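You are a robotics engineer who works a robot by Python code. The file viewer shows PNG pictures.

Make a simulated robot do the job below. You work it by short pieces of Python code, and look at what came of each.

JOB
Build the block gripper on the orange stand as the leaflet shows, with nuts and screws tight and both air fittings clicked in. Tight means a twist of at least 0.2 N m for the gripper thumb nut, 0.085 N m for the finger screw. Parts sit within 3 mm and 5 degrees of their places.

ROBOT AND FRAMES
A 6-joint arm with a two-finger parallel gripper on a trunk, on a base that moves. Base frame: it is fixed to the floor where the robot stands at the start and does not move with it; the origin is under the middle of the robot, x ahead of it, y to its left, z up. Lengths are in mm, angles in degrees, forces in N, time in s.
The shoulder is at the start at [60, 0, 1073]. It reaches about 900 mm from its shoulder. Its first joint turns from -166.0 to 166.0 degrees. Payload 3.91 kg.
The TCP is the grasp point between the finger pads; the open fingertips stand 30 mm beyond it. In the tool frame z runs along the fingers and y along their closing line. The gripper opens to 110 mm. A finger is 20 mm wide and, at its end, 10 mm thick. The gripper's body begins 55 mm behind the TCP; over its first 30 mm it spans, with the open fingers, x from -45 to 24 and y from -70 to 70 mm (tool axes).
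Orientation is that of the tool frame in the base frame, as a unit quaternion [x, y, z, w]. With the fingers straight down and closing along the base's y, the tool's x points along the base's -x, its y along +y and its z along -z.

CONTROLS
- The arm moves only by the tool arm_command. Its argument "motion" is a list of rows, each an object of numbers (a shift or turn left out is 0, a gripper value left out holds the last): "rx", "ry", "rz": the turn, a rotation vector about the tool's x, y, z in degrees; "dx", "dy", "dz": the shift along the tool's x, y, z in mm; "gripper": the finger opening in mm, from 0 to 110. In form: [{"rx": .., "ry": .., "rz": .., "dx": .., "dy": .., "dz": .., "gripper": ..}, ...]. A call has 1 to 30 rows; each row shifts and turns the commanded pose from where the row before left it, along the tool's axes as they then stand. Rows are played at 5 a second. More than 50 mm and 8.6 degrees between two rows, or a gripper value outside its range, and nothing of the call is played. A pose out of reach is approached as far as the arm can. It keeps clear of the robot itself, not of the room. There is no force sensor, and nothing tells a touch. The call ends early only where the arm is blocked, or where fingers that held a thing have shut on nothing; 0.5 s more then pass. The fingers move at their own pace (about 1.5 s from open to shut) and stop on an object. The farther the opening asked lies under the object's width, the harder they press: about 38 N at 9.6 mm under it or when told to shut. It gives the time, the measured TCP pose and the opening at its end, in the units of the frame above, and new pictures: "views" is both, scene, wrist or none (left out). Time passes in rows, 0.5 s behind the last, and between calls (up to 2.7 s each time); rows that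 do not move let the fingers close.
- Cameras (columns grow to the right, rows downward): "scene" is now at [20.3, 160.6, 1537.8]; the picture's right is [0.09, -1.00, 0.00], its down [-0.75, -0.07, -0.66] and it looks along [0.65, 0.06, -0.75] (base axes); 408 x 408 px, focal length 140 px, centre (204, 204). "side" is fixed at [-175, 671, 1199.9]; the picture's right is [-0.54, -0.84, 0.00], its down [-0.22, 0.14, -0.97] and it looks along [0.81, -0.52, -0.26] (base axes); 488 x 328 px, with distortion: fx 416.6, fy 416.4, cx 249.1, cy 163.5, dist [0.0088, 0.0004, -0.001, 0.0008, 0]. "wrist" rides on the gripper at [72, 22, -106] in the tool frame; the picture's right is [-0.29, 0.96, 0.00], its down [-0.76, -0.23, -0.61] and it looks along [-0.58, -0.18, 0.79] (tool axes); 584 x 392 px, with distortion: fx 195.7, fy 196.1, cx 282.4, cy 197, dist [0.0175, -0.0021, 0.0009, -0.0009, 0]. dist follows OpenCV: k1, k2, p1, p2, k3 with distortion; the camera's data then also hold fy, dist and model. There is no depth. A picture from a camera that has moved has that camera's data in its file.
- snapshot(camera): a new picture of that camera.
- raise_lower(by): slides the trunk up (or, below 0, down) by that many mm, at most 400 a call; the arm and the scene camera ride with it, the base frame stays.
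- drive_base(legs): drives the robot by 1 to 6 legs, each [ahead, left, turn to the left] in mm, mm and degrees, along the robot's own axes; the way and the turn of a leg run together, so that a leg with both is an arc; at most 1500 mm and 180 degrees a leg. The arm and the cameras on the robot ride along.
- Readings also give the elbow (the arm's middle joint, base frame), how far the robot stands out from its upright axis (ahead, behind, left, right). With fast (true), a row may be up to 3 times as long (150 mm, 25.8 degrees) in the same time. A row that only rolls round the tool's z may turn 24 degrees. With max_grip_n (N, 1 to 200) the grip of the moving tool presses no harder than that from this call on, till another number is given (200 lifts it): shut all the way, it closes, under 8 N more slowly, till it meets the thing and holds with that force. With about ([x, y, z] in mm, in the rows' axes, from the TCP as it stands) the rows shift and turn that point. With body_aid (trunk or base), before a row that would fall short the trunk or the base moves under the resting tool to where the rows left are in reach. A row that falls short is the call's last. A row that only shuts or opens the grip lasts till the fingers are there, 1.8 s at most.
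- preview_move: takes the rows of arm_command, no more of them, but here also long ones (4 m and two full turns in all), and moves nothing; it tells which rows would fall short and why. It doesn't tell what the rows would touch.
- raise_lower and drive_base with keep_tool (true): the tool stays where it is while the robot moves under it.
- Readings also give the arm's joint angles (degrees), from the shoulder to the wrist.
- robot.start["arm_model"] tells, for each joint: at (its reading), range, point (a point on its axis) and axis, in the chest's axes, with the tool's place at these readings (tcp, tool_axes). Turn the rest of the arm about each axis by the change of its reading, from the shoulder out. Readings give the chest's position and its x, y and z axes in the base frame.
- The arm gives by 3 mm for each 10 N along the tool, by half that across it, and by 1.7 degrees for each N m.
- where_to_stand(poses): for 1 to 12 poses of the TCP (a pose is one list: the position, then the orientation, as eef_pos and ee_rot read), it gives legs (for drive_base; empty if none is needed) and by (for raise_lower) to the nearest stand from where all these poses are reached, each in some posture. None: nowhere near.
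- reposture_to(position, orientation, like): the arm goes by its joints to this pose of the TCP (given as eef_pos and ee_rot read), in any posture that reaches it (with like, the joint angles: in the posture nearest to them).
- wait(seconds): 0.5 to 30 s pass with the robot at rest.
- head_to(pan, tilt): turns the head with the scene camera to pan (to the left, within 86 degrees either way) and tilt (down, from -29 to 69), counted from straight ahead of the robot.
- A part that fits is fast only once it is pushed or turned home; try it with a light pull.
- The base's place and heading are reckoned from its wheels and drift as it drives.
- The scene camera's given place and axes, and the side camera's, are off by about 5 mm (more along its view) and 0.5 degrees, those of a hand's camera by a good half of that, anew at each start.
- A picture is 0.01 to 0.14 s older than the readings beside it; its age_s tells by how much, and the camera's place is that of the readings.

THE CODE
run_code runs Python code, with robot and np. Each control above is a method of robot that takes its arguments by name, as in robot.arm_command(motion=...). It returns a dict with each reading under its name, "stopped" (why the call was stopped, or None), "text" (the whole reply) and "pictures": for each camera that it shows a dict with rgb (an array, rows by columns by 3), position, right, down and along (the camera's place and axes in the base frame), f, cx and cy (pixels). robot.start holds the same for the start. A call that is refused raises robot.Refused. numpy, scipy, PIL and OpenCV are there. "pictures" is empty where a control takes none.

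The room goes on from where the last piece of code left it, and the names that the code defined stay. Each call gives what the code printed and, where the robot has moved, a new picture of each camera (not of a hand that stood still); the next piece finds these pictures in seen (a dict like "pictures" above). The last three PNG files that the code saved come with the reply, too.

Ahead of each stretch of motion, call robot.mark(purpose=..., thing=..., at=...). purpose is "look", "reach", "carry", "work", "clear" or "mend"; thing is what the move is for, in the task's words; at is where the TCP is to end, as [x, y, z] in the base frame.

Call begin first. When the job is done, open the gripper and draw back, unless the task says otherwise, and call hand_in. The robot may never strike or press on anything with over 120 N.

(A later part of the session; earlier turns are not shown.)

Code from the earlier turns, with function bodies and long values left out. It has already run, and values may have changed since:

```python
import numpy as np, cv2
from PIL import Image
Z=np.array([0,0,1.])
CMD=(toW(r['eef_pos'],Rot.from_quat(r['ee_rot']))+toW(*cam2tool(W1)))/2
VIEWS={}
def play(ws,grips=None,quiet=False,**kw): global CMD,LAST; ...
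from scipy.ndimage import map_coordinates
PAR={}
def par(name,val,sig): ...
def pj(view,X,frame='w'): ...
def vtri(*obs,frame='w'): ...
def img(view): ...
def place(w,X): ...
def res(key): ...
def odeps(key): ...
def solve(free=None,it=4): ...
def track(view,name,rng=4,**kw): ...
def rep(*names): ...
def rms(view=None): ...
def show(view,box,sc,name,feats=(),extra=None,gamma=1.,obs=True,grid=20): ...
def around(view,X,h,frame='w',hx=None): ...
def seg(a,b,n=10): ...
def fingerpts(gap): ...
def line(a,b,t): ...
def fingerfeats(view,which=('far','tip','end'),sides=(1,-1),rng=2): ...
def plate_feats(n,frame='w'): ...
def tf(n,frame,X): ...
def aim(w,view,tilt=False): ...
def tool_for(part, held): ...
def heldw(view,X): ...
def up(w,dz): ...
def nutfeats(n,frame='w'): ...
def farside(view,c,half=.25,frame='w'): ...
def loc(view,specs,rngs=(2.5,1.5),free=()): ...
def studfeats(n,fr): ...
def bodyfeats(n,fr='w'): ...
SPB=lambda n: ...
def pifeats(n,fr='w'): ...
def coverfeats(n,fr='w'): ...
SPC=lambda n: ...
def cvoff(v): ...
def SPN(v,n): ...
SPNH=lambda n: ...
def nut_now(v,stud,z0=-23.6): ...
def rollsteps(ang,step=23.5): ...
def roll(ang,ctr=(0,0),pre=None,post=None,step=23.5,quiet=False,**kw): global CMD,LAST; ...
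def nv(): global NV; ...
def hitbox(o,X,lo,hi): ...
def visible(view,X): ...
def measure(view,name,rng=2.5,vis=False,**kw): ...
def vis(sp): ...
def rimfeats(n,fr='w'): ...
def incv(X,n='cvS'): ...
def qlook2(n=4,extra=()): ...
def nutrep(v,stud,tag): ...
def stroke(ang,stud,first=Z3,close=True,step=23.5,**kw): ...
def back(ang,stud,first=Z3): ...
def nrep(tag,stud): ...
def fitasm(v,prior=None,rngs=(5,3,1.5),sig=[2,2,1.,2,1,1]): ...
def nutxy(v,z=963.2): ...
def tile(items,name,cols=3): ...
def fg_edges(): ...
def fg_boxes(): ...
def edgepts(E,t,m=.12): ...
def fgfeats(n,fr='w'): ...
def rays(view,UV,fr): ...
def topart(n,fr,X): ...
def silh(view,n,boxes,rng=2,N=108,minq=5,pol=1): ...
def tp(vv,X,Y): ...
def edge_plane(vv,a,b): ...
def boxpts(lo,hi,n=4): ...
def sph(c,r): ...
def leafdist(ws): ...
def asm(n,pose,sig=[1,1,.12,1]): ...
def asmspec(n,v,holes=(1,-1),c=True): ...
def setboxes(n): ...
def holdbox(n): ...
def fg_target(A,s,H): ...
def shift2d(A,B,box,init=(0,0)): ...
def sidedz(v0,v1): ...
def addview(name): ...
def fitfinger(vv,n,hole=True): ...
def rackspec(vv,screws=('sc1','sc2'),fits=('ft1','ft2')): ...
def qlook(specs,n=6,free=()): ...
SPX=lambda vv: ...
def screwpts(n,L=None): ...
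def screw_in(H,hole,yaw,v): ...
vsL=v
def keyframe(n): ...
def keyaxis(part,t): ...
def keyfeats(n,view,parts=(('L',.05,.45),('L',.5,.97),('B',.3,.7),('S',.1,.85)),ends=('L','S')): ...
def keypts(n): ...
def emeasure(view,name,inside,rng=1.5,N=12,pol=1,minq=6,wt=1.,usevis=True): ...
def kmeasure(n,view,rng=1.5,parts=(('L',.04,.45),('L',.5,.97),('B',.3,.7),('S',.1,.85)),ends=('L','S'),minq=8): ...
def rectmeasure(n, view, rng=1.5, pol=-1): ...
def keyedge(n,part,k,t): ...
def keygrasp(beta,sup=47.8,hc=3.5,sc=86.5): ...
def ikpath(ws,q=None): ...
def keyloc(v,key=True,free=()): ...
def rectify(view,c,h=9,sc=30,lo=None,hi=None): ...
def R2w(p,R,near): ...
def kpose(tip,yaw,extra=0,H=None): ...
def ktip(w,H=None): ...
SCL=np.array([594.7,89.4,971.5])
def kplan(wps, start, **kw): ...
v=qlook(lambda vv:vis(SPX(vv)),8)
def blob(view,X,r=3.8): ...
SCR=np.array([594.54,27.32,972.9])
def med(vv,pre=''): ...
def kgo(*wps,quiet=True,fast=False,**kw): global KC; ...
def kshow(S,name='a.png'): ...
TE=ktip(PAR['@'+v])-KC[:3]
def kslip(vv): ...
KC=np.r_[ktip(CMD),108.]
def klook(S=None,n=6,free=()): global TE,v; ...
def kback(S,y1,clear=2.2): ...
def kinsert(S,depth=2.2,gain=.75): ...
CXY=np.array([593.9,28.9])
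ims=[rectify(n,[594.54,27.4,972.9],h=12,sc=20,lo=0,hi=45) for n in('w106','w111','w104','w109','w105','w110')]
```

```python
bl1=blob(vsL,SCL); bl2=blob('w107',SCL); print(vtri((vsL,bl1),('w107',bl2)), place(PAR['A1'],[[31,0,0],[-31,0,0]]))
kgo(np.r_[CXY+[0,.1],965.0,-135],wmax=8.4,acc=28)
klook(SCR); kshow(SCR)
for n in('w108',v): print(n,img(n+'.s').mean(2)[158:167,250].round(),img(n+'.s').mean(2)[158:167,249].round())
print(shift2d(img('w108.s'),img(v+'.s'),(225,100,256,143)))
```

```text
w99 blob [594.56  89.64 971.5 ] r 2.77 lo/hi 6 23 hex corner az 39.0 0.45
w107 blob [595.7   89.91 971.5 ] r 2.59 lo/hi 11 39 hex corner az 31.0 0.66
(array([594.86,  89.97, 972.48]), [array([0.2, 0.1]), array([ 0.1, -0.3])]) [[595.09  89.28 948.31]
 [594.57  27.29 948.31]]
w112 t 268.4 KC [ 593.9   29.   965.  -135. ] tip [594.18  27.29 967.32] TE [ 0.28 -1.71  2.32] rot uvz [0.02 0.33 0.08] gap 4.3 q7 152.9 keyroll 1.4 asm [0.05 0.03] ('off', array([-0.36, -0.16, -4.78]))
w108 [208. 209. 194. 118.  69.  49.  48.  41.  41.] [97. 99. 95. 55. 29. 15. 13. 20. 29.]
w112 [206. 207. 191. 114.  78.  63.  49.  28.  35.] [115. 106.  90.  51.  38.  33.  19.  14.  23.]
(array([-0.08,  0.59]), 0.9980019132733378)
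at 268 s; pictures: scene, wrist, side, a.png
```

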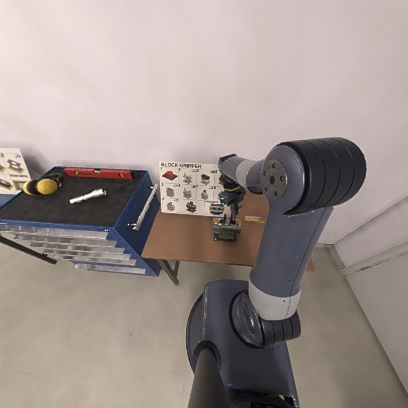

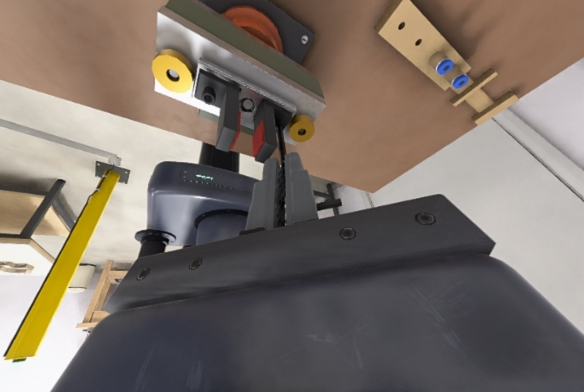

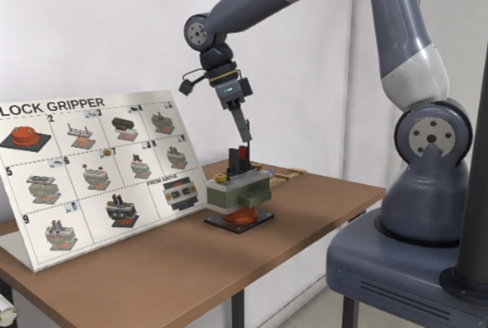

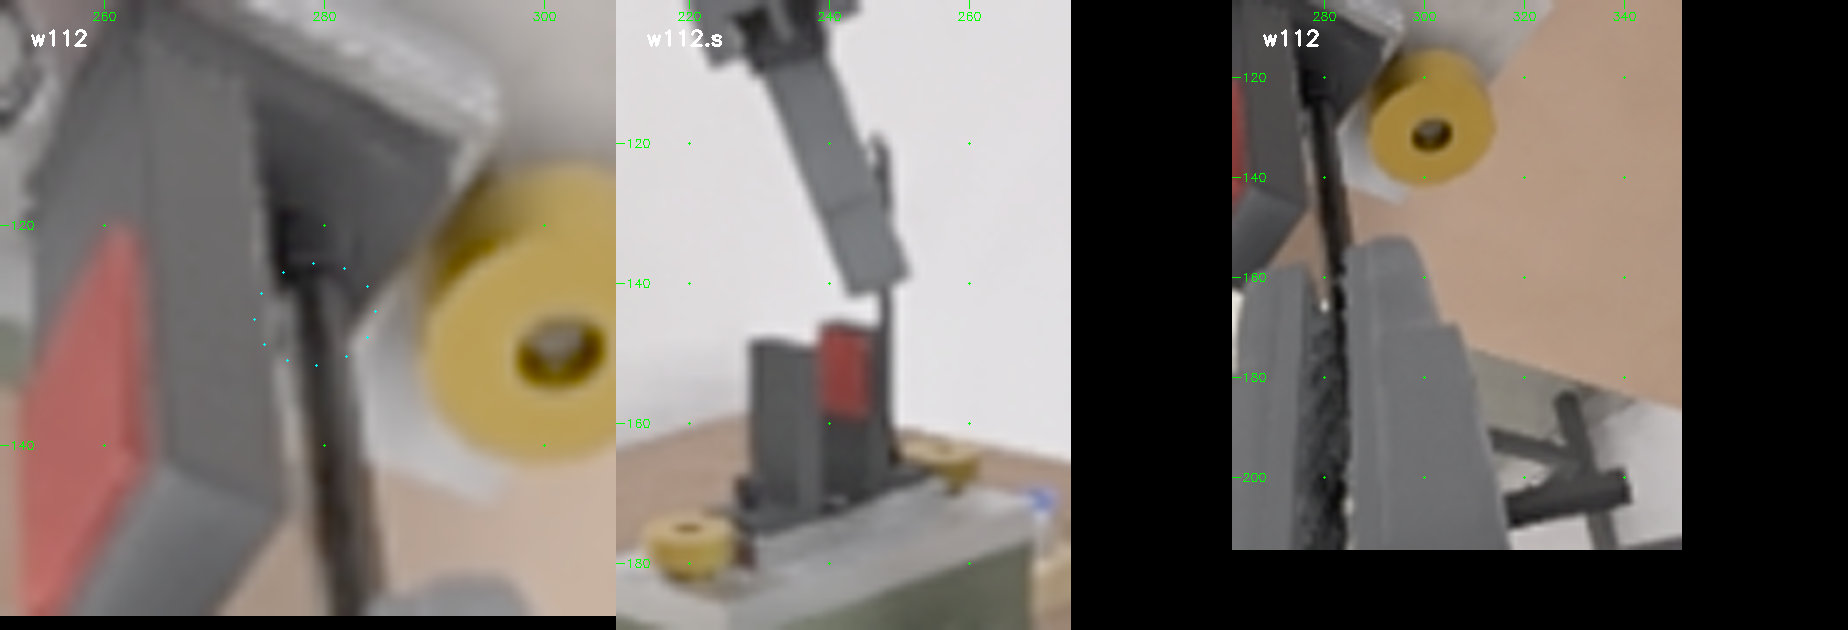

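```python
def kback(S,y1,clear=2.0,dxy=(0,0)):
    z=S[2]+clear-1.0; c=KC[:2]+dxy
    y0=KC[3]; pre=[np.r_[KC[:2],(KC[2]+z)/2,y0+1.5],np.r_[KC[:2],z+1,y0+3]]
    ws,P=kplan([np.r_[KC[:2],z+1.5,y0+40],np.r_[c,z+1.5,y1-30],np.r_[c,z,y1]],pre[-1],wmax=16,acc=14)
    play(np.vstack([[kpose(p[:3],p[3]) for p in pre],ws]),quiet=True,fast=True); KC[:]=P[-1][:4]
def sdz(v0,v1):
    P=pj(v0+'.s',[[0,0,0]],'t')[0]; d=shift2d(img(v0+'.s'),img(v1+'.s'),(int(P[0]-16),int(P[1]-24),int(P[0]+16),int(P[1]+12)))[0]
    X=PAR['@'+v0][:3]; return d[1]/(pj(v0+'.s',X+Z)[0]-pj(v0+'.s',X)[0])[1]
zb=967.3; SCR[2]=zb+4.1
kback(SCR,170,dxy=(.3,.6)); klook(SCR)
kinsert(SCR,2.8); T=klook(SCR)
if T[2]<SCR[2]-1.6:
    kgo(np.r_[CXY+[.1,.1],zb-2.3,140],np.r_[CXY+[0,.2],zb-2.5,100],wmax=8.4,acc=28,blend=10); klook(SCR); va=v
    kgo(np.r_[CXY+[.15,.1],zb-3.3,-135],wmax=8.4,acc=28); klook(SCR); print(sdz('w111',va),sdz('w112',v))
kshow(SCR)
```

```text
w113 t 273.3 KC [594.2  29.6 972.4 170. ] tip [596.13  26.4  972.54] TE [ 1.93 -3.2   0.14] rot uvz [-0.15  0.1   0.14] gap 4.3 q7 -166.2 keyroll 2.2 asm [0.02 0.03] ('off', array([ 1.59, -1.05,  1.14]))
w114 t 274.1 KC [593.01  30.39 967.5  170.  ] tip [594.53  27.97 970.38] TE [ 1.52 -2.42  2.88] rot uvz [-0.17 -0.05 -0.07] gap 4.3 q7 -165.9 keyroll 2.0 asm [-0.01  0.05] ('off', array([-0.01,  0.52, -1.02]))
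at 274 s; pictures: scene, wrist, side, a.png
```

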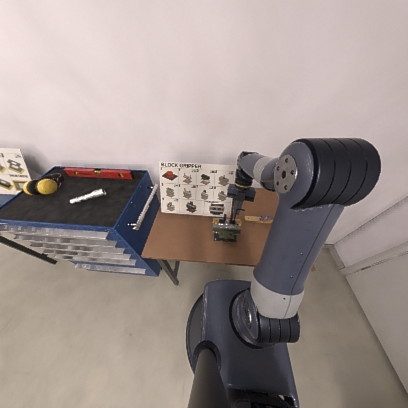

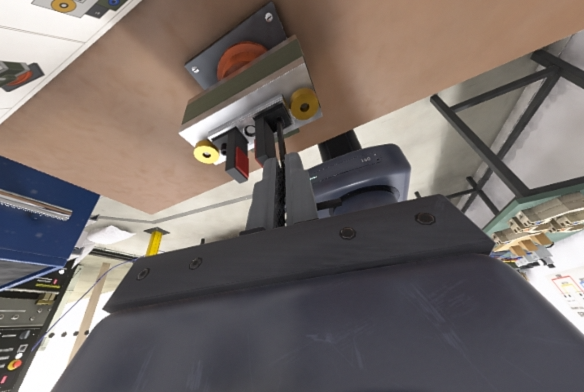

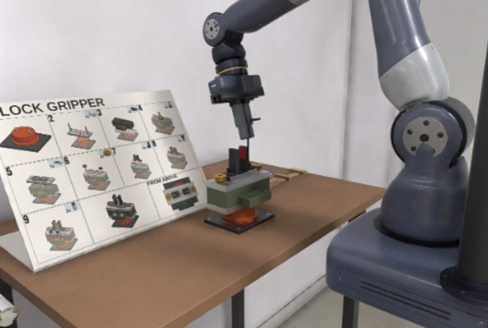

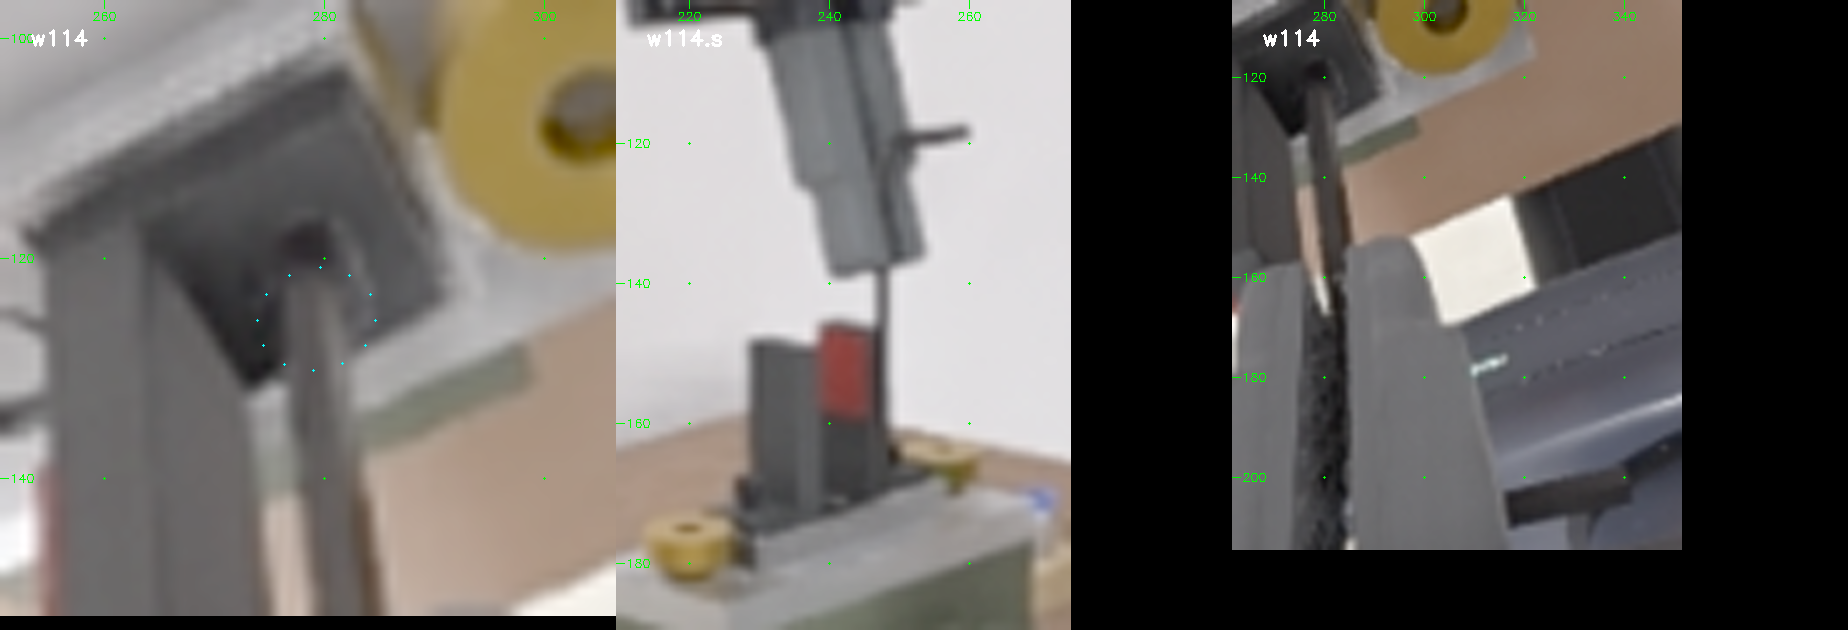

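```python
def kside(vv):
    par('keyHn',PAR['keyH'],[.01,.01,.01,.01,.01,10]); s=vv+'.s'; w=PAR['@'+vv]; o,R=keyframe('keyH'); I=img(s).astype(float).mean(2); out=[]
    z0=1011.5-ktip(w)[2]
    for sK in np.linspace(z0+1,z0+4,4):
        P=pj(s,o+R@[0,0,sK],'t')[0]; x=np.arange(-3,3.01,.1); a=map_coordinates(I,[0*x+P[1],P[0]+x],order=3); wt=np.clip(min(a[0],a[-1])-10-a,0,None); out.append(wt@x/wt.sum())
    return np.mean(out)*2.0
for i in range(103,115):
    n='w%d'%i; I=img(n).astype(float).mean(2)[158:166,280:285]; p=VIEWS[n]
    wt=np.clip(I[:,1:4]-np.median(I[:,1:4],0),0,None).sum(1)
    print(n,round(p['cmd'][3]),'side lateral mm %.2f'%kside(n),'roll %.1f'%(kslip(n) if 0 else 0),'dot row %.2f'%(158+wt**2@np.arange(8)/(wt**2).sum()),'eef',np.round(ktip(p['eef'])-ktip(p['cmd']),1),'cam',np.round(ktip(p['camw'])-ktip(p['cmd']),1),'fit',np.round(ktip(PAR['@'+n])-ktip(p['cmd']),1))
tile([(n,(266,112,292,168),14,dict(gamma=.5,grid=10)) for n in('w103','w109','w113','w114')],'a.png',4)
tile([(n,(312,192,348,216),14,dict(gamma=.7,grid=10)) for n in('w103','w109','w113','w114')],'b.png',2)
```

```text
w103 172 side lateral mm -0.15 roll 0.0 dot row 162.47 eef [ 0.4 -1.5  1.5] cam [ 1.5 -1.3  2.5] fit [ 0.5 -1.7  0.8]
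w104 172 side lateral mm -0.13 roll 0.0 dot row 162.62 eef [-0.3 -0.2  1.7] cam [ 1.7 -1.4  2.9] fit [ 1.  -1.1  1.3]
w105 171 side lateral mm -0.29 roll 0.0 dot row 162.81 eef [ 0.2 -1.   2.9] cam [ 1.2 -1.4  3.2] fit [ 0.7 -1.7  1.7]
w106 108 side lateral mm -0.20 roll 0.0 dot row 161.41 eef [-0.5 -0.7  1.4] cam [0.8 0.2 1.7] fit [ 0.7 -0.8  0.7]
w107 -15 side lateral mm 0.00 roll 0.0 dot row 161.36 eef [ 0.2 -2.1  1.2] cam [ 0.7 -1.8  2. ] fit [ 0.7 -1.4  0.9]
w108 -135 side lateral mm -0.11 roll 0.0 dot row 161.28 eef [-0.1 -0.1  2.1] cam [ 1.3 -1.   1.8] fit [ 0.7 -1.2  1.5]
w109 170 side lateral mm -0.58 roll 0.0 dot row 161.64 eef [-0.8 -1.4  2.4] cam [ 1.1 -1.8  2.6] fit [ 0.4 -2.6  1.2]
w110 170 side lateral mm -0.53 roll 0.0 dot row 161.79 eef [-1.8 -1.9  4. ] cam [ 1.4 -2.6  4. ] fit [-0.2 -1.9  1.5]
w111 100 side lateral mm 0.06 roll 0.0 dot row 160.86 eef [-0.1  0.   2.9] cam [ 1.2 -0.   4.1] fit [ 0.7 -0.9  2.4]
w112 -135 side lateral mm -0.43 roll 0.0 dot row 161.13 eef [-0.2 -1.4  2.8] cam [ 1.2 -1.7  3.2] fit [ 0.3 -1.7  2.3]
w113 170 side lateral mm -0.70 roll 0.0 dot row 161.88 eef [ 1.6 -1.8  1.8] cam [ 2.1 -4.1  1.9] fit [ 1.9 -3.2  0.1]
w114 170 side lateral mm -0.78 roll 0.0 dot row 161.83 eef [ 0.8 -2.3  4.4] cam [ 1.1 -3.3  4.9] fit [ 1.5 -2.4  2.9]
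at 274 s; pictures: a.png, b.png
```

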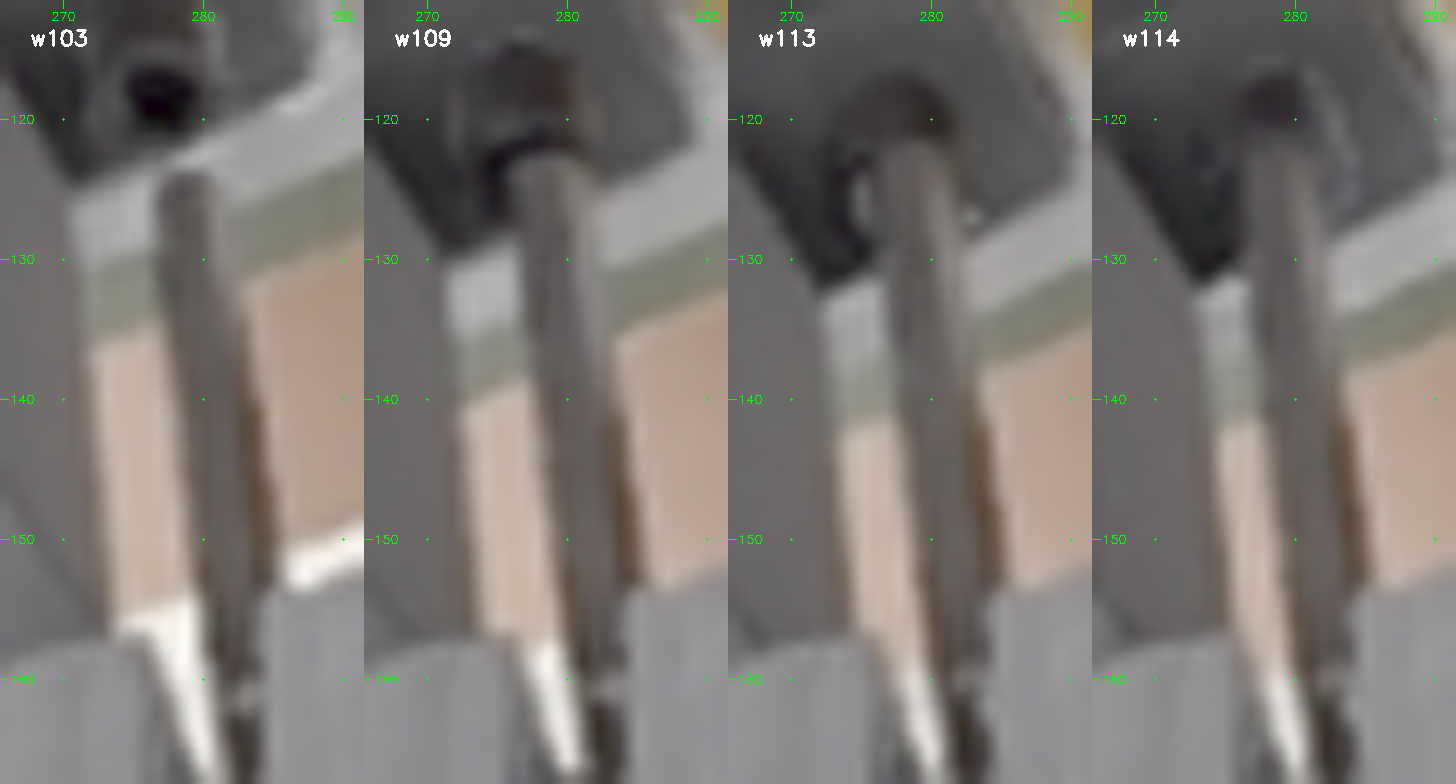

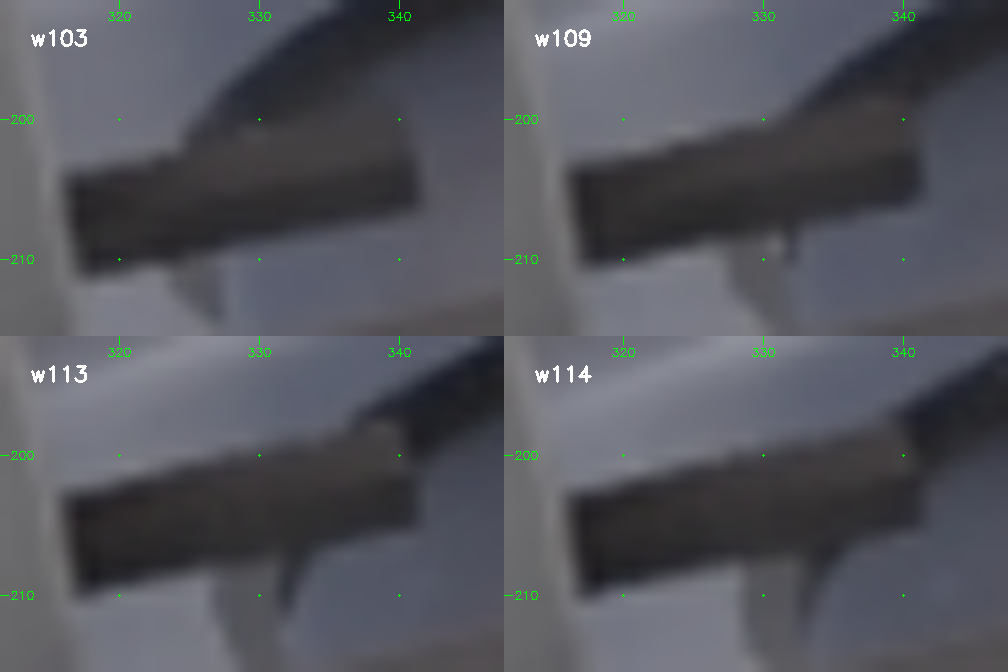

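```python
KREF=np.array([15.4,0.05,81.0,20.0,-.3,0.3])
def kmeas(vv):
    """key's shift in the hand against KREF: side camera (lateral, short leg height), wrist camera (short leg)"""
    sv=PAR['keyH'].copy(); PAR['keyH'][:]=KREF; o,R=keyframe('keyH'); rows=[]
    def centre(view,PK,n,half,wgt):
        I=img(view).astype(float).mean(2); x=np.arange(-half,half+.01,.1); r=[]
        for pk in PK:
            P=pj(view,o+R@pk,'t')[0]; d=0
            for _ in range(3):
                a=map_coordinates(I,[P[1]+(x+d)*n[1],P[0]+(x+d)*n[0]],order=3); wt=np.clip(min(a[0],a[-1])-8-a,0,None)
                if wt.max()<15: break
                d+=wt@x/wt.sum()
            else: r.append(d)
        if len(r)<2: return
        pk=np.mean(PK,0); J=[(pj(view,o+R@(pk+e),'t')[0]-pj(view,o+R@pk,'t')[0])@n for e in([0,1,0],[0,0,1])]; rows.append(np.r_[J,np.median(r),wgt])
    z0=1013.5-ktip(PAR['@'+vv])[2]
    centre(vv+'.s',[[0,0,s] for s in np.linspace(z0,z0+2,3)],np.array([1,0]),2.6,1/.12)
    centre(vv+'.s',[[x,0,92.3] for x in np.linspace(18,28,5)],np.array([0,1]),2.8,1/.15)
    centre(vv,[[x,0,92.3] for x in np.linspace(20,24,4)],np.array([.2,.98]),5,1/.15)
    PAR['keyH'][:]=sv; return np.array(rows)
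for n in('w103','w104','w105','w109','w110','w113','w114'): print(n,kmeas(n)[:,2])
print(kmeas('w114'))
M0=np.mean([kmeas(n)[:,2] for n in('w103','w104','w105')],0)
def kfit(vv):
    m=kmeas(vv); A=m[:,:2]*m[:,3:]; d=np.linalg.lstsq(A,(m[:,2]-M0)*m[:,3],rcond=None)[0]; print(vv,'key dh,ds',d,'res',m[:,2]-M0-m[:,:2]@d); return d
for n in('w109','w110','w113','w114'): d=kfit(n)
```

```text
w103 [-0.16 -0.18  0.63]
w104 [-0.13 -0.32  0.61]
w105 [-0.22 -0.36  0.44]
w109 [-0.37 -0.2  -0.22]
w110 [-0.33 -0.34 -0.23]
w113 [-0.41 -0.08 -0.96]
w114 [-0.45 -0.2  -1.  ]
[[-0.3  -0.   -0.45  8.33]
 [-0.05 -0.47 -0.2   6.67]
 [-0.75  1.37 -1.    6.67]]
w109 key dh,ds [ 0.64 -0.22] res [-0.01  0.02  0.01]
w110 key dh,ds [ 0.72 -0.16] res [ 0.06 -0.09 -0.03]
w113 key dh,ds [ 0.88 -0.62] res [ 0.02 -0.03 -0.01]
w114 key dh,ds [ 1.12 -0.5 ] res [ 0.06 -0.09 -0.03]
at 274 s; pictures: none, as the robot has not moved
```

```python
def kupdate(d):
    global TE
    PAR['keyH'][:]=KREF; o,R=keyframe('keyH'); PAR['keyH'][:3]=o+R@[0,d[0],d[1]]; KC[:3]=ktip(CMD); TE=ktip(PAR['@'+v])-KC[:3]; print('tip now',KC[:3]+TE)
kupdate([1.05,-.55]); SCR[2]=970.1
d=(SCR-KC[:3]-TE)[:2]*.9; c=KC[:2]+d; print(d)
P=[np.r_[KC[:2]+d*.5,SCR[2]-.9,170],np.r_[c,SCR[2]-.9,170],np.r_[c,SCR[2]-2.2,169],np.r_[c,SCR[2]-3.6,167]]
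play([kpose(p[:3],p[3]) for p in P],quiet=True); KC[:]=P[-1]; T=klook(SCR); kfit(v); kshow(SCR)
```

```text
tip now [595.28  27.84 969.94]
[-0.67 -0.35]
w115 t 275.2 KC [593.09  29.91 966.5  167.  ] tip [594.1   27.78 966.86] TE [ 1.   -2.12  0.36] rot uvz [ 0.07  0.41 -0.03] gap 4.3 q7 -163.9 keyroll -1.2 asm [-0.02  0.05] ('off', array([-0.44,  0.33, -3.24]))
w115 key dh,ds [ 0.62 -0.74] res [ 0. -0. -0.]
at 275 s; pictures: scene, wrist, side, a.png
```

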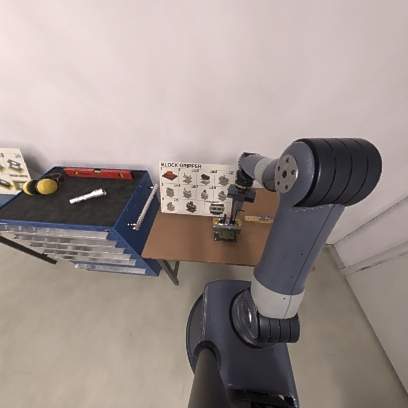

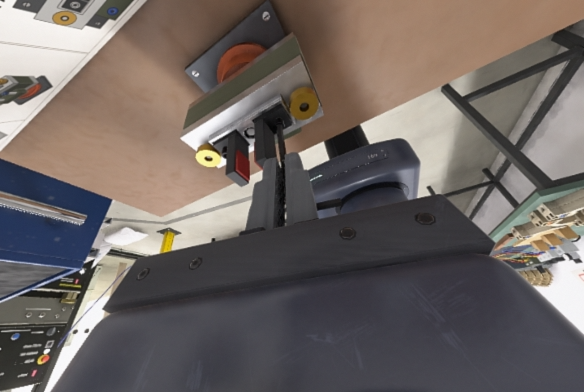

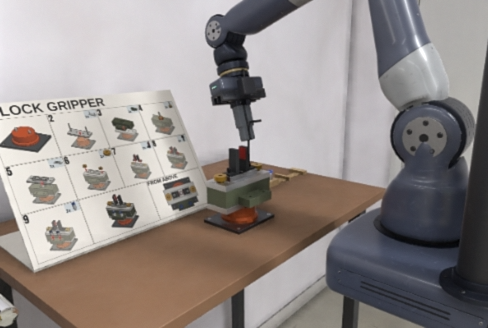

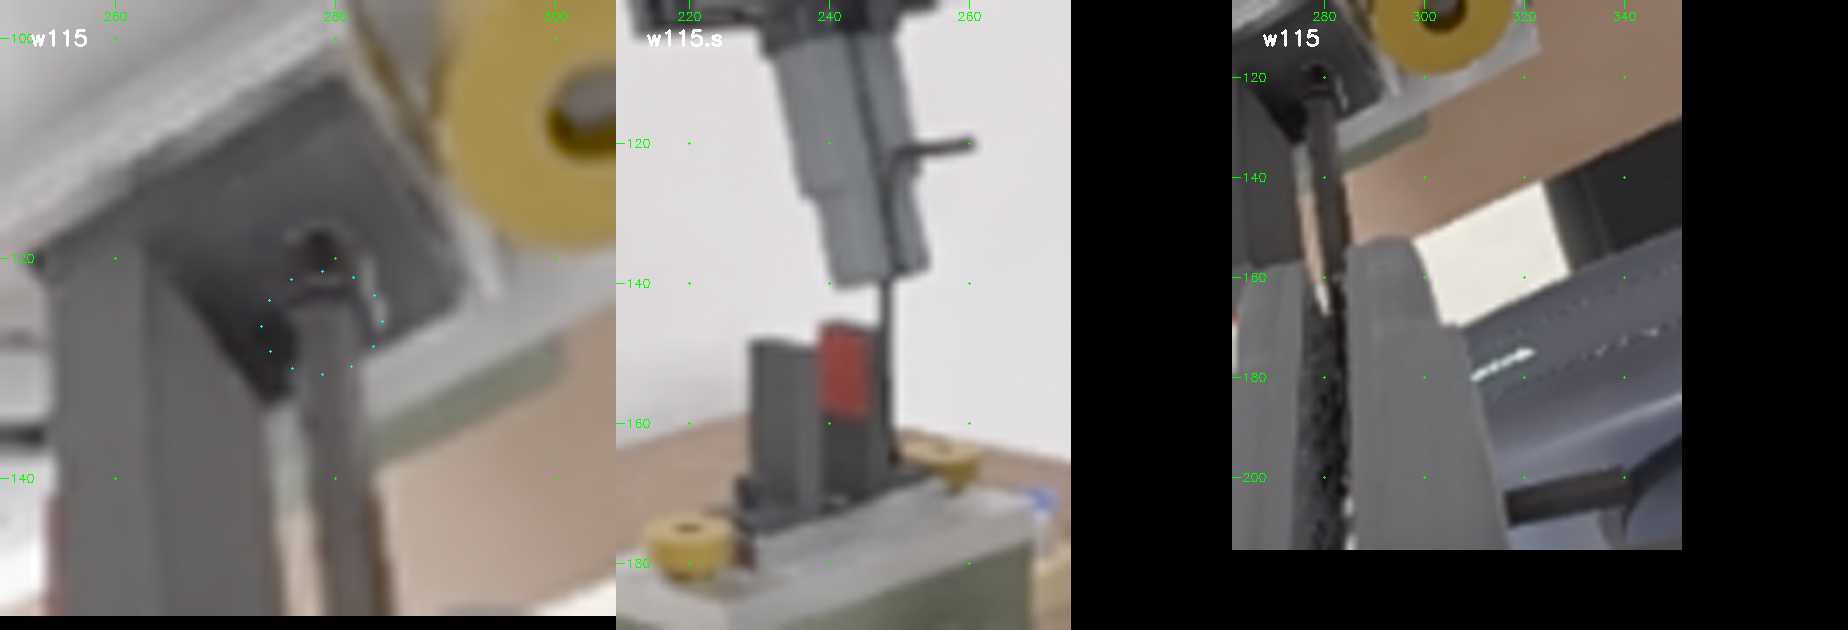

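```python
kupdate([.85,-.62]); CXY=np.array([593.3,29.5]); zb=966.75
kgo(np.r_[CXY,zb-1.6,140],np.r_[CXY+[0,.2],zb-1.9,100],wmax=8.4,acc=28,blend=10); klook(SCR); va=v
def cerr(vv):
    a=np.radians(VIEWS[vv]['ang']); return np.array([-a[1],a[0]])*81*1.6   # how far the socket pulls the tip from its free place
print('pull',cerr(v))
kgo(np.r_[CXY+np.clip(cerr(v)*.4,-.5,.5),zb-2.6,-135],wmax=8.4,acc=28); klook(SCR); print('pull',cerr(v),sdz('w111',va),sdz('w112',v))
kshow(SCR)
ims=[rectify(n,[594.54,27.4,961.6],h=12,sc=20,lo=0,hi=45) for n in('w106','w111',va,'w108','w112',v)]
Image.fromarray(np.vstack([np.hstack(ims[:3]),np.hstack(ims[3:])])).save('b.png')
```

```text
tip now [593.9   27.83 966.79]
w116 t 277.4 KC [593.3   29.7  964.85 100.  ] tip [594.55  27.77 967.58] TE [ 1.25 -1.93  2.73] rot uvz [ 0.48 -0.2  -0.05] gap 4.3 q7 -113.5 keyroll -0.8 asm [-0.04  0.01] ('off', array([ 0.01,  0.32, -2.52]))
pull [0.45 1.09]
w117 t 283.5 KC [ 593.48   29.94  964.15 -135.  ] tip [594.05  27.26 966.21] TE [ 0.57 -2.68  2.06] rot uvz [-0.39  0.48 -0.11] gap 4.3 q7 153.3 keyroll -0.3 asm [0.07 0.07] ('off', array([-0.49, -0.19, -3.89]))
pull [-1.1  -0.87] -0.6894880645935662 -0.9484647297658108
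at 283 s; pictures: scene, wrist, side, a.png, b.png
```

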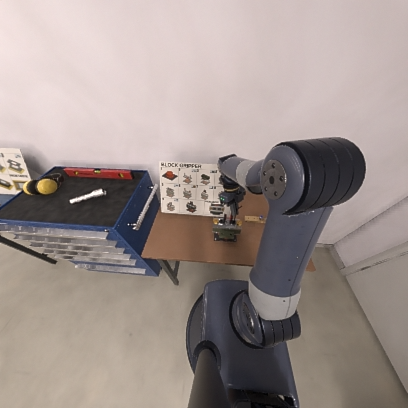

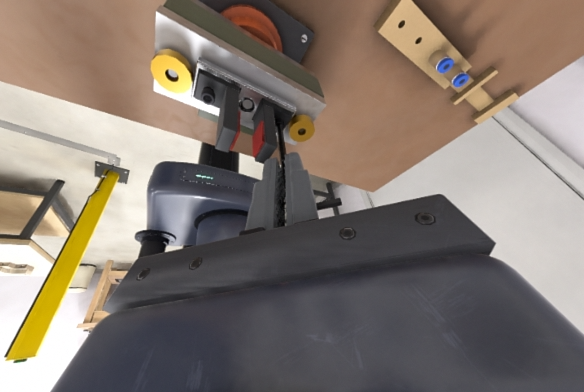

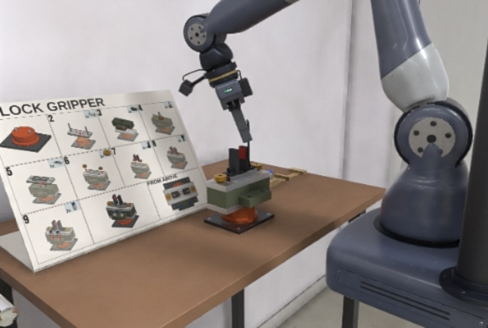

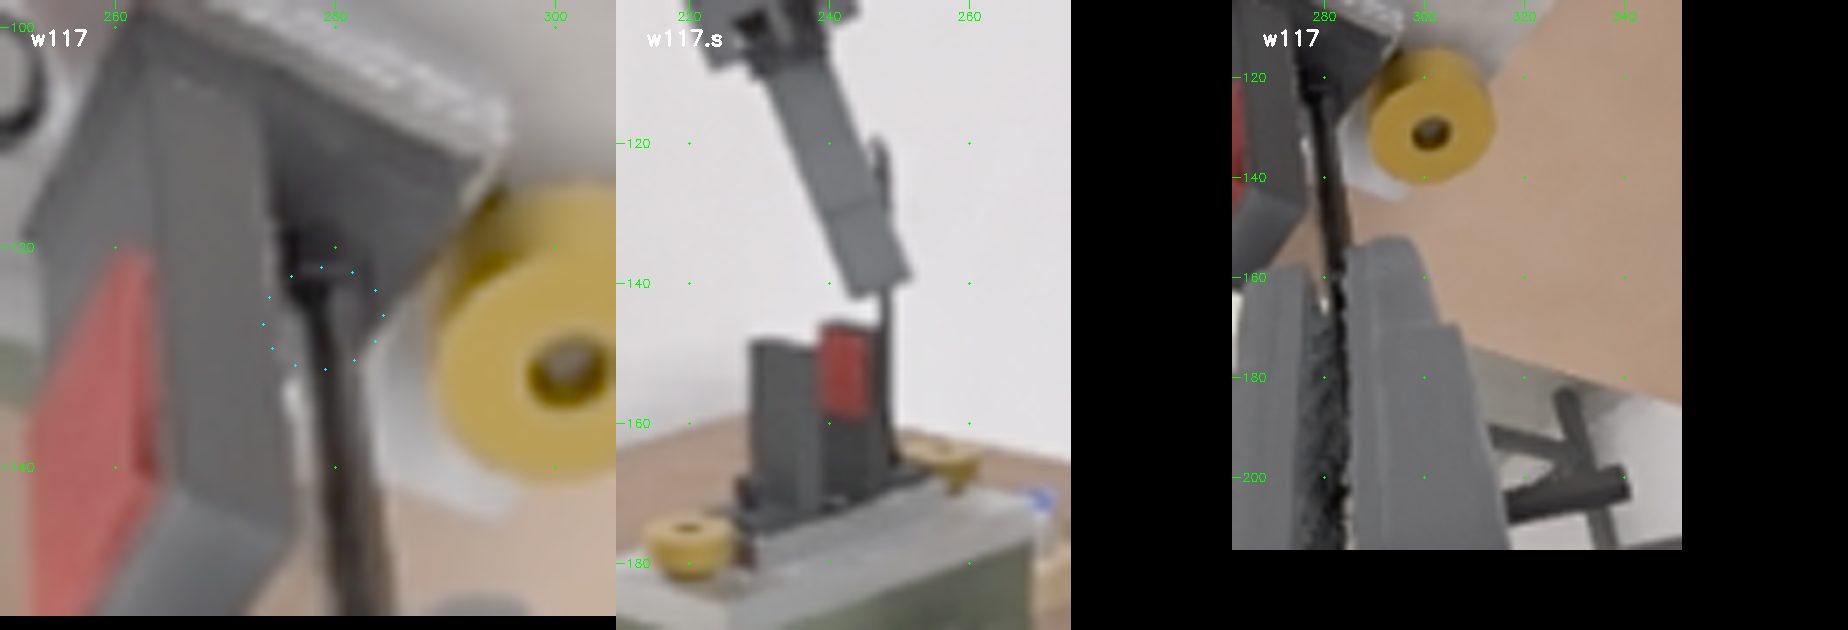

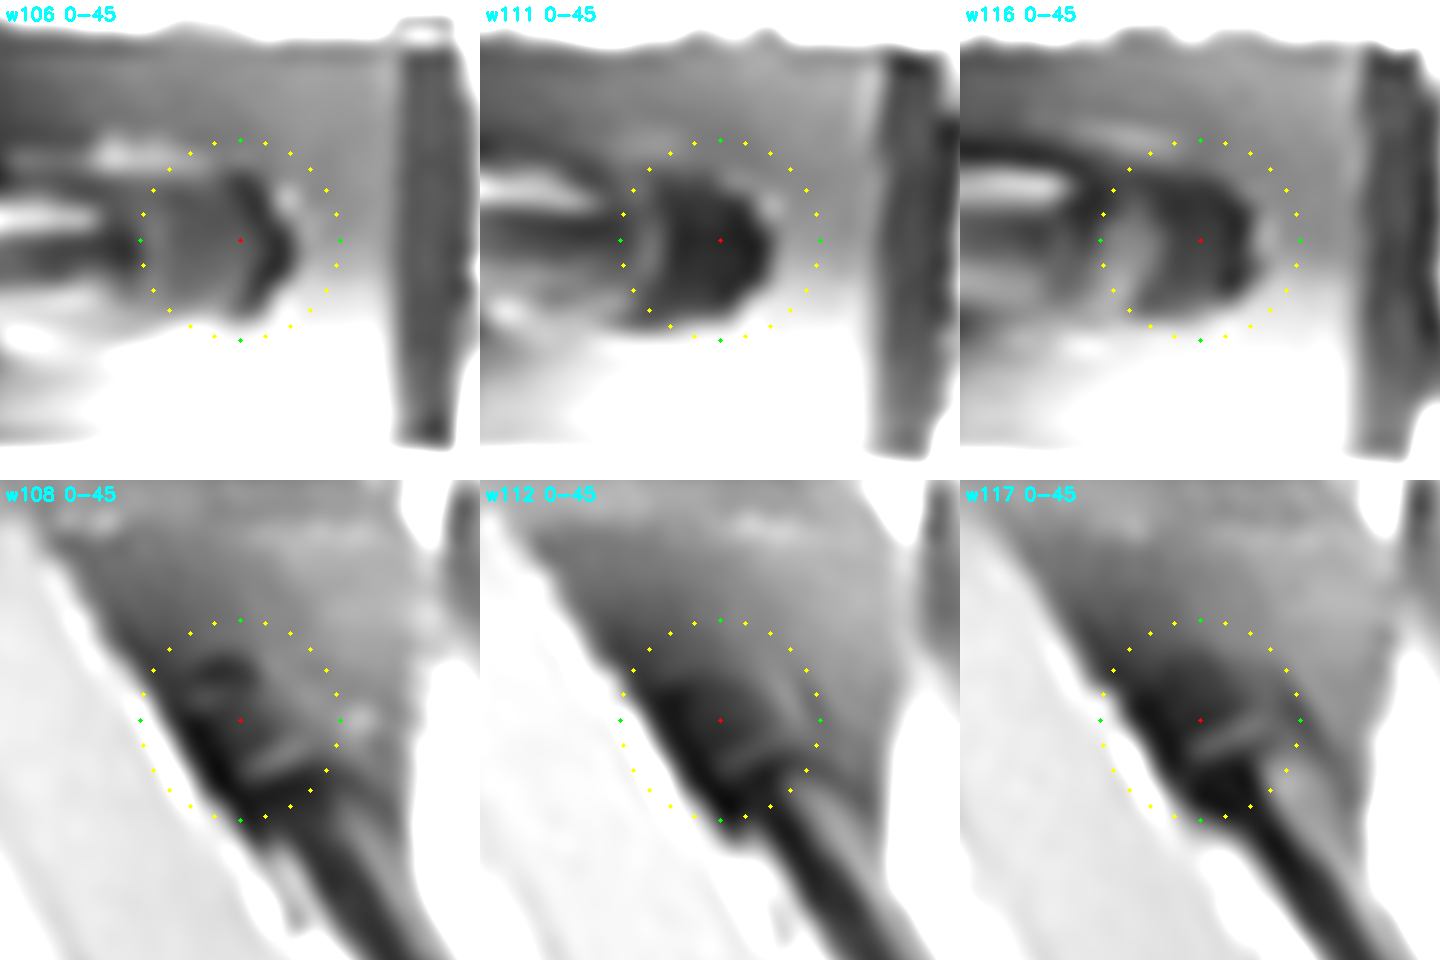

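```python
zb=966.3; SCR[2]=zb+3.3; SCR[:2]=[594.5,27.5]
kback(SCR,170,clear=2.6,dxy=(-.3,.2)); klook(SCR); d=kfit(v); kupdate([.5*(d[0]+.3)+.5*1.35,d[1]])
tile([(n,(266,112,292,168),14,dict(gamma=.5,grid=10)) for n in('w103','w109','w113',v)],'b.png',4)
kinsert(SCR,2.6,.85); T=klook(SCR); kshow(SCR)
```

```text
w118 t 288.4 KC [593.18  30.14 971.2  170.  ] tip [595.07  27.45 971.35] TE [ 1.89 -2.69  0.15] rot uvz [-0.19  0.06  0.37] gap 4.5 q7 -166.2 keyroll 0.6 asm [-0.02  0.04] ('off', array([ 0.57, -0.05,  1.75]))
Traceback (most recent call last):
  File "code125", line 2, in <module>
    kback(SCR,170,clear=2.6,dxy=(-.3,.2)); klook(SCR); d=kfit(v); kupdate([.5*(d[0]+.3)+.5*1.35,d[1]])
                                                         ~~~~^^^
  File "code122", line 25, in kfit
    m=kmeas(vv); A=m[:,:2]*m[:,3:]; d=np.linalg.lstsq(A,(m[:,2]-M0)*m[:,3],rcond=None)[0]; print(vv,'key dh,ds',d,'res',m[:,2]-M0-m[:,:2]@d); return d
                                                         ~~~~~~^~~
ValueError: operands could not be broadcast together with shapes (2,) (3,)
at 288 s; pictures: scene, wrist, side
```

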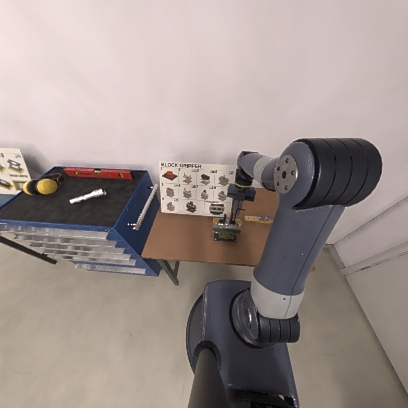

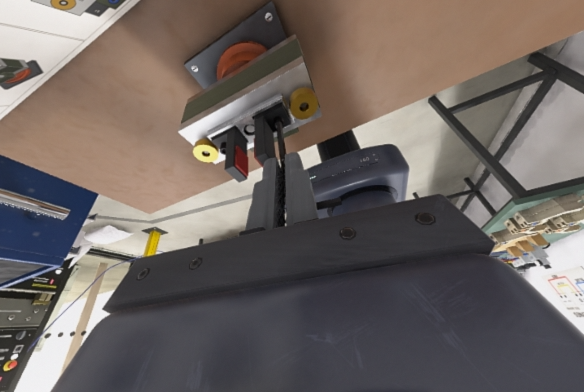

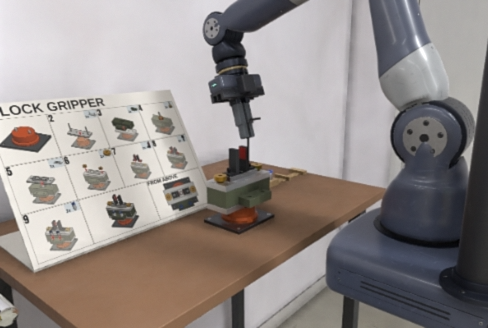

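```python
print(kmeas(v))
def kfit(vv):
    m=kmeas(vv)[:2]; d=np.linalg.solve(m[:,:2],m[:,2]-M0[:2]); print(vv,'key dh,ds',d); return d
d=kfit(v)
tile([(n,(266,112,292,168),14,dict(gamma=.5,grid=10)) for n in('w103','w109','w113',v)],'a.png',4)
tile([(n,(312,192,348,216),14,dict(gamma=.7,grid=10)) for n in('w103','w109','w113',v)],'b.png',2)
tile([(n+'.s',(232,108,262,168),14,dict(gamma=.7,grid=10)) for n in('w108','w112','w117')],'c.png',3)
```

```text
[[-0.3  -0.   -0.48  8.33]
 [-0.05 -0.47 -0.05  6.67]]
w118 key dh,ds [ 1.03 -0.63]
at 288 s; pictures: a.png, b.png, c.png
```

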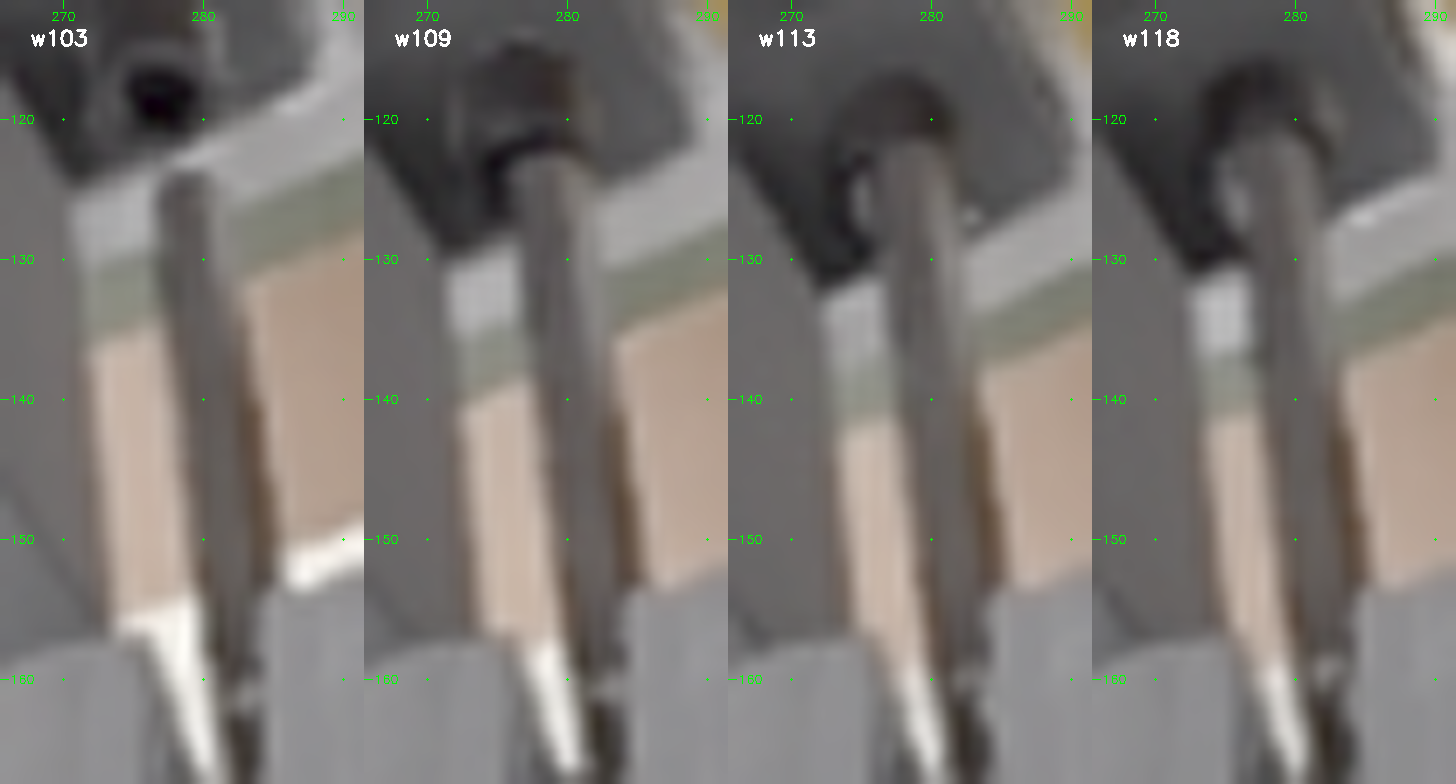

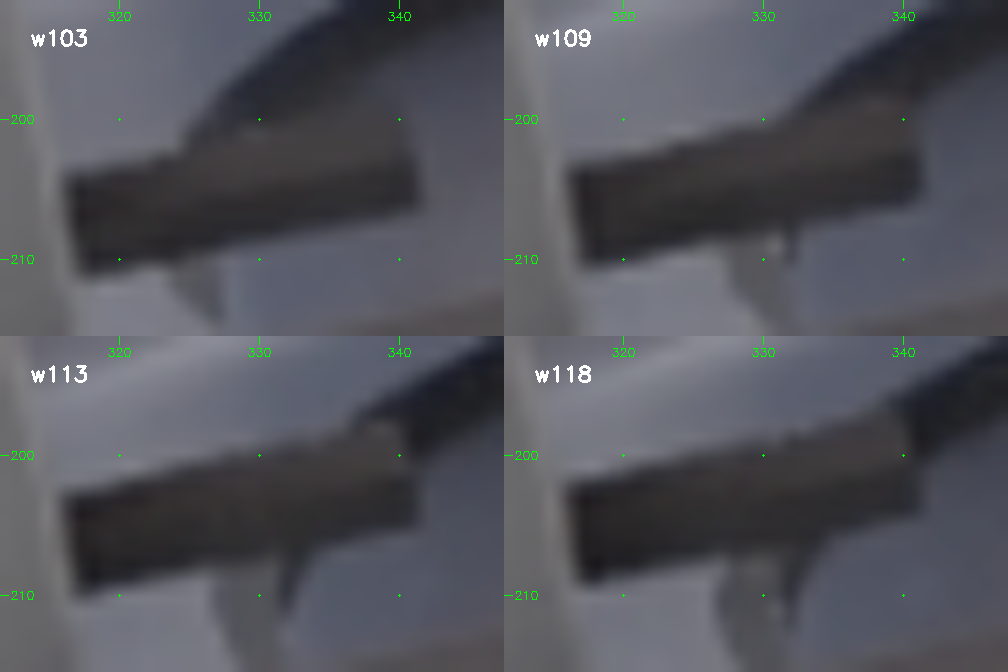

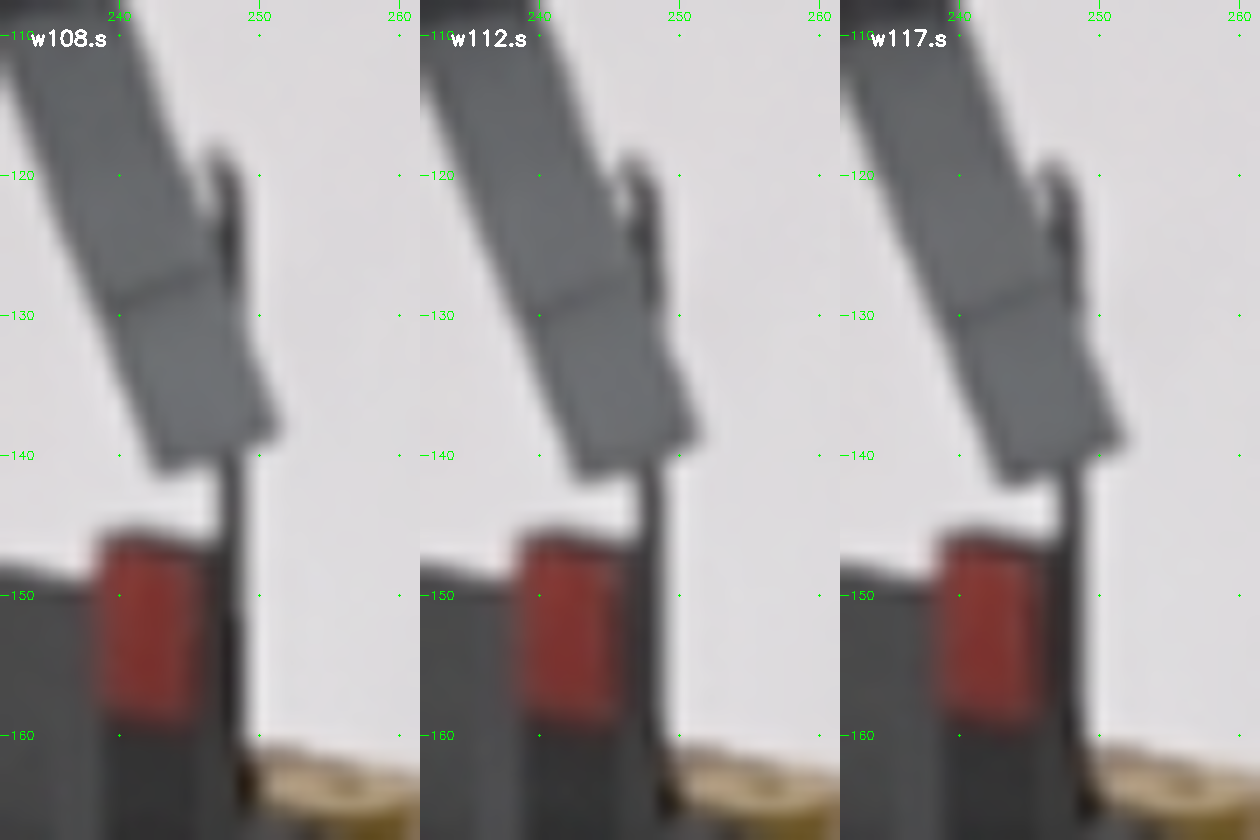

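```python
KD=np.array([1.65,-.75]); kupdate(KD); TEH=TE.copy()
def kinsert(S,depth=2.4,gain=.85):
    d=(S-(KC[:3]+TE))*gain; c=KC[:2]+d[:2]; y=KC[3]; e=.5*TE[2]+.35
    P=[np.r_[c,S[2]+.9-e,y],np.r_[c,S[2]-.7-e,y-.5],np.r_[c,S[2]-depth-e,y-2]]
    play([kpose(p[:3],p[3]) for p in P],quiet=True); KC[:]=P[-1]
kinsert(SCR); T=klook(SCR)
if T[2]<SCR[2]-1.3:
    CXY=np.array([593.15,29.75])
    kgo(np.r_[CXY,zb-1.3,140],np.r_[CXY+[0,.2],zb-1.6,100],wmax=8.4,acc=28,blend=10); klook(SCR); va=v; print('pull',cerr(v))
    kgo(np.r_[CXY,zb-2.3,-135],wmax=8.4,acc=28); T=klook(SCR); print('pull',cerr(v),sdz('w116',va),sdz('w117',v))
kshow(SCR)
ims=[rectify(n,[594.54,27.4,961.6],h=12,sc=20,lo=0,hi=45) for n in('w111','w116',va,'w112','w117',v)]
Image.fromarray(np.vstack([np.hstack(ims[:3]),np.hstack(ims[3:])])).save('b.png')
```

```text
tip now [595.86  27.32 971.22]
w119 t 289.2 KC [592.81  30.16 966.78 168.  ] tip [593.73  28.02 967.77] TE [ 0.92 -2.13  1.  ] rot uvz [-0.23  0.11  0.39] gap 4.5 q7 -164.6 keyroll -1.4 asm [-0.04  0.01] ('off', array([-0.77,  0.52, -1.83]))
w120 t 291.4 KC [593.15  29.95 964.7  100.  ] tip [594.51  27.86 966.74] TE [ 1.36 -2.09  2.04] rot uvz [ 0.28 -0.1  -0.01] gap 4.5 q7 -113.1 keyroll -1.0 asm [-0.06  0.02] ('off', array([ 0.01,  0.36, -2.86]))
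pull [0.24 0.63]
w121 t 297.5 KC [ 593.15   29.75  964.   -135.  ] tip [594.18  27.31 965.8 ] TE [ 1.03 -2.44  1.8 ] rot uvz [-0.62  0.43  0.08] gap 4.5 q7 153.4 keyroll 0.1 asm [0.03 0.07] ('off', array([-0.32, -0.19, -3.8 ]))
pull [-0.98 -1.41] -0.39482454906097136 -0.3492347345956382
at 298 s; pictures: scene, wrist, side, a.png, b.png
```

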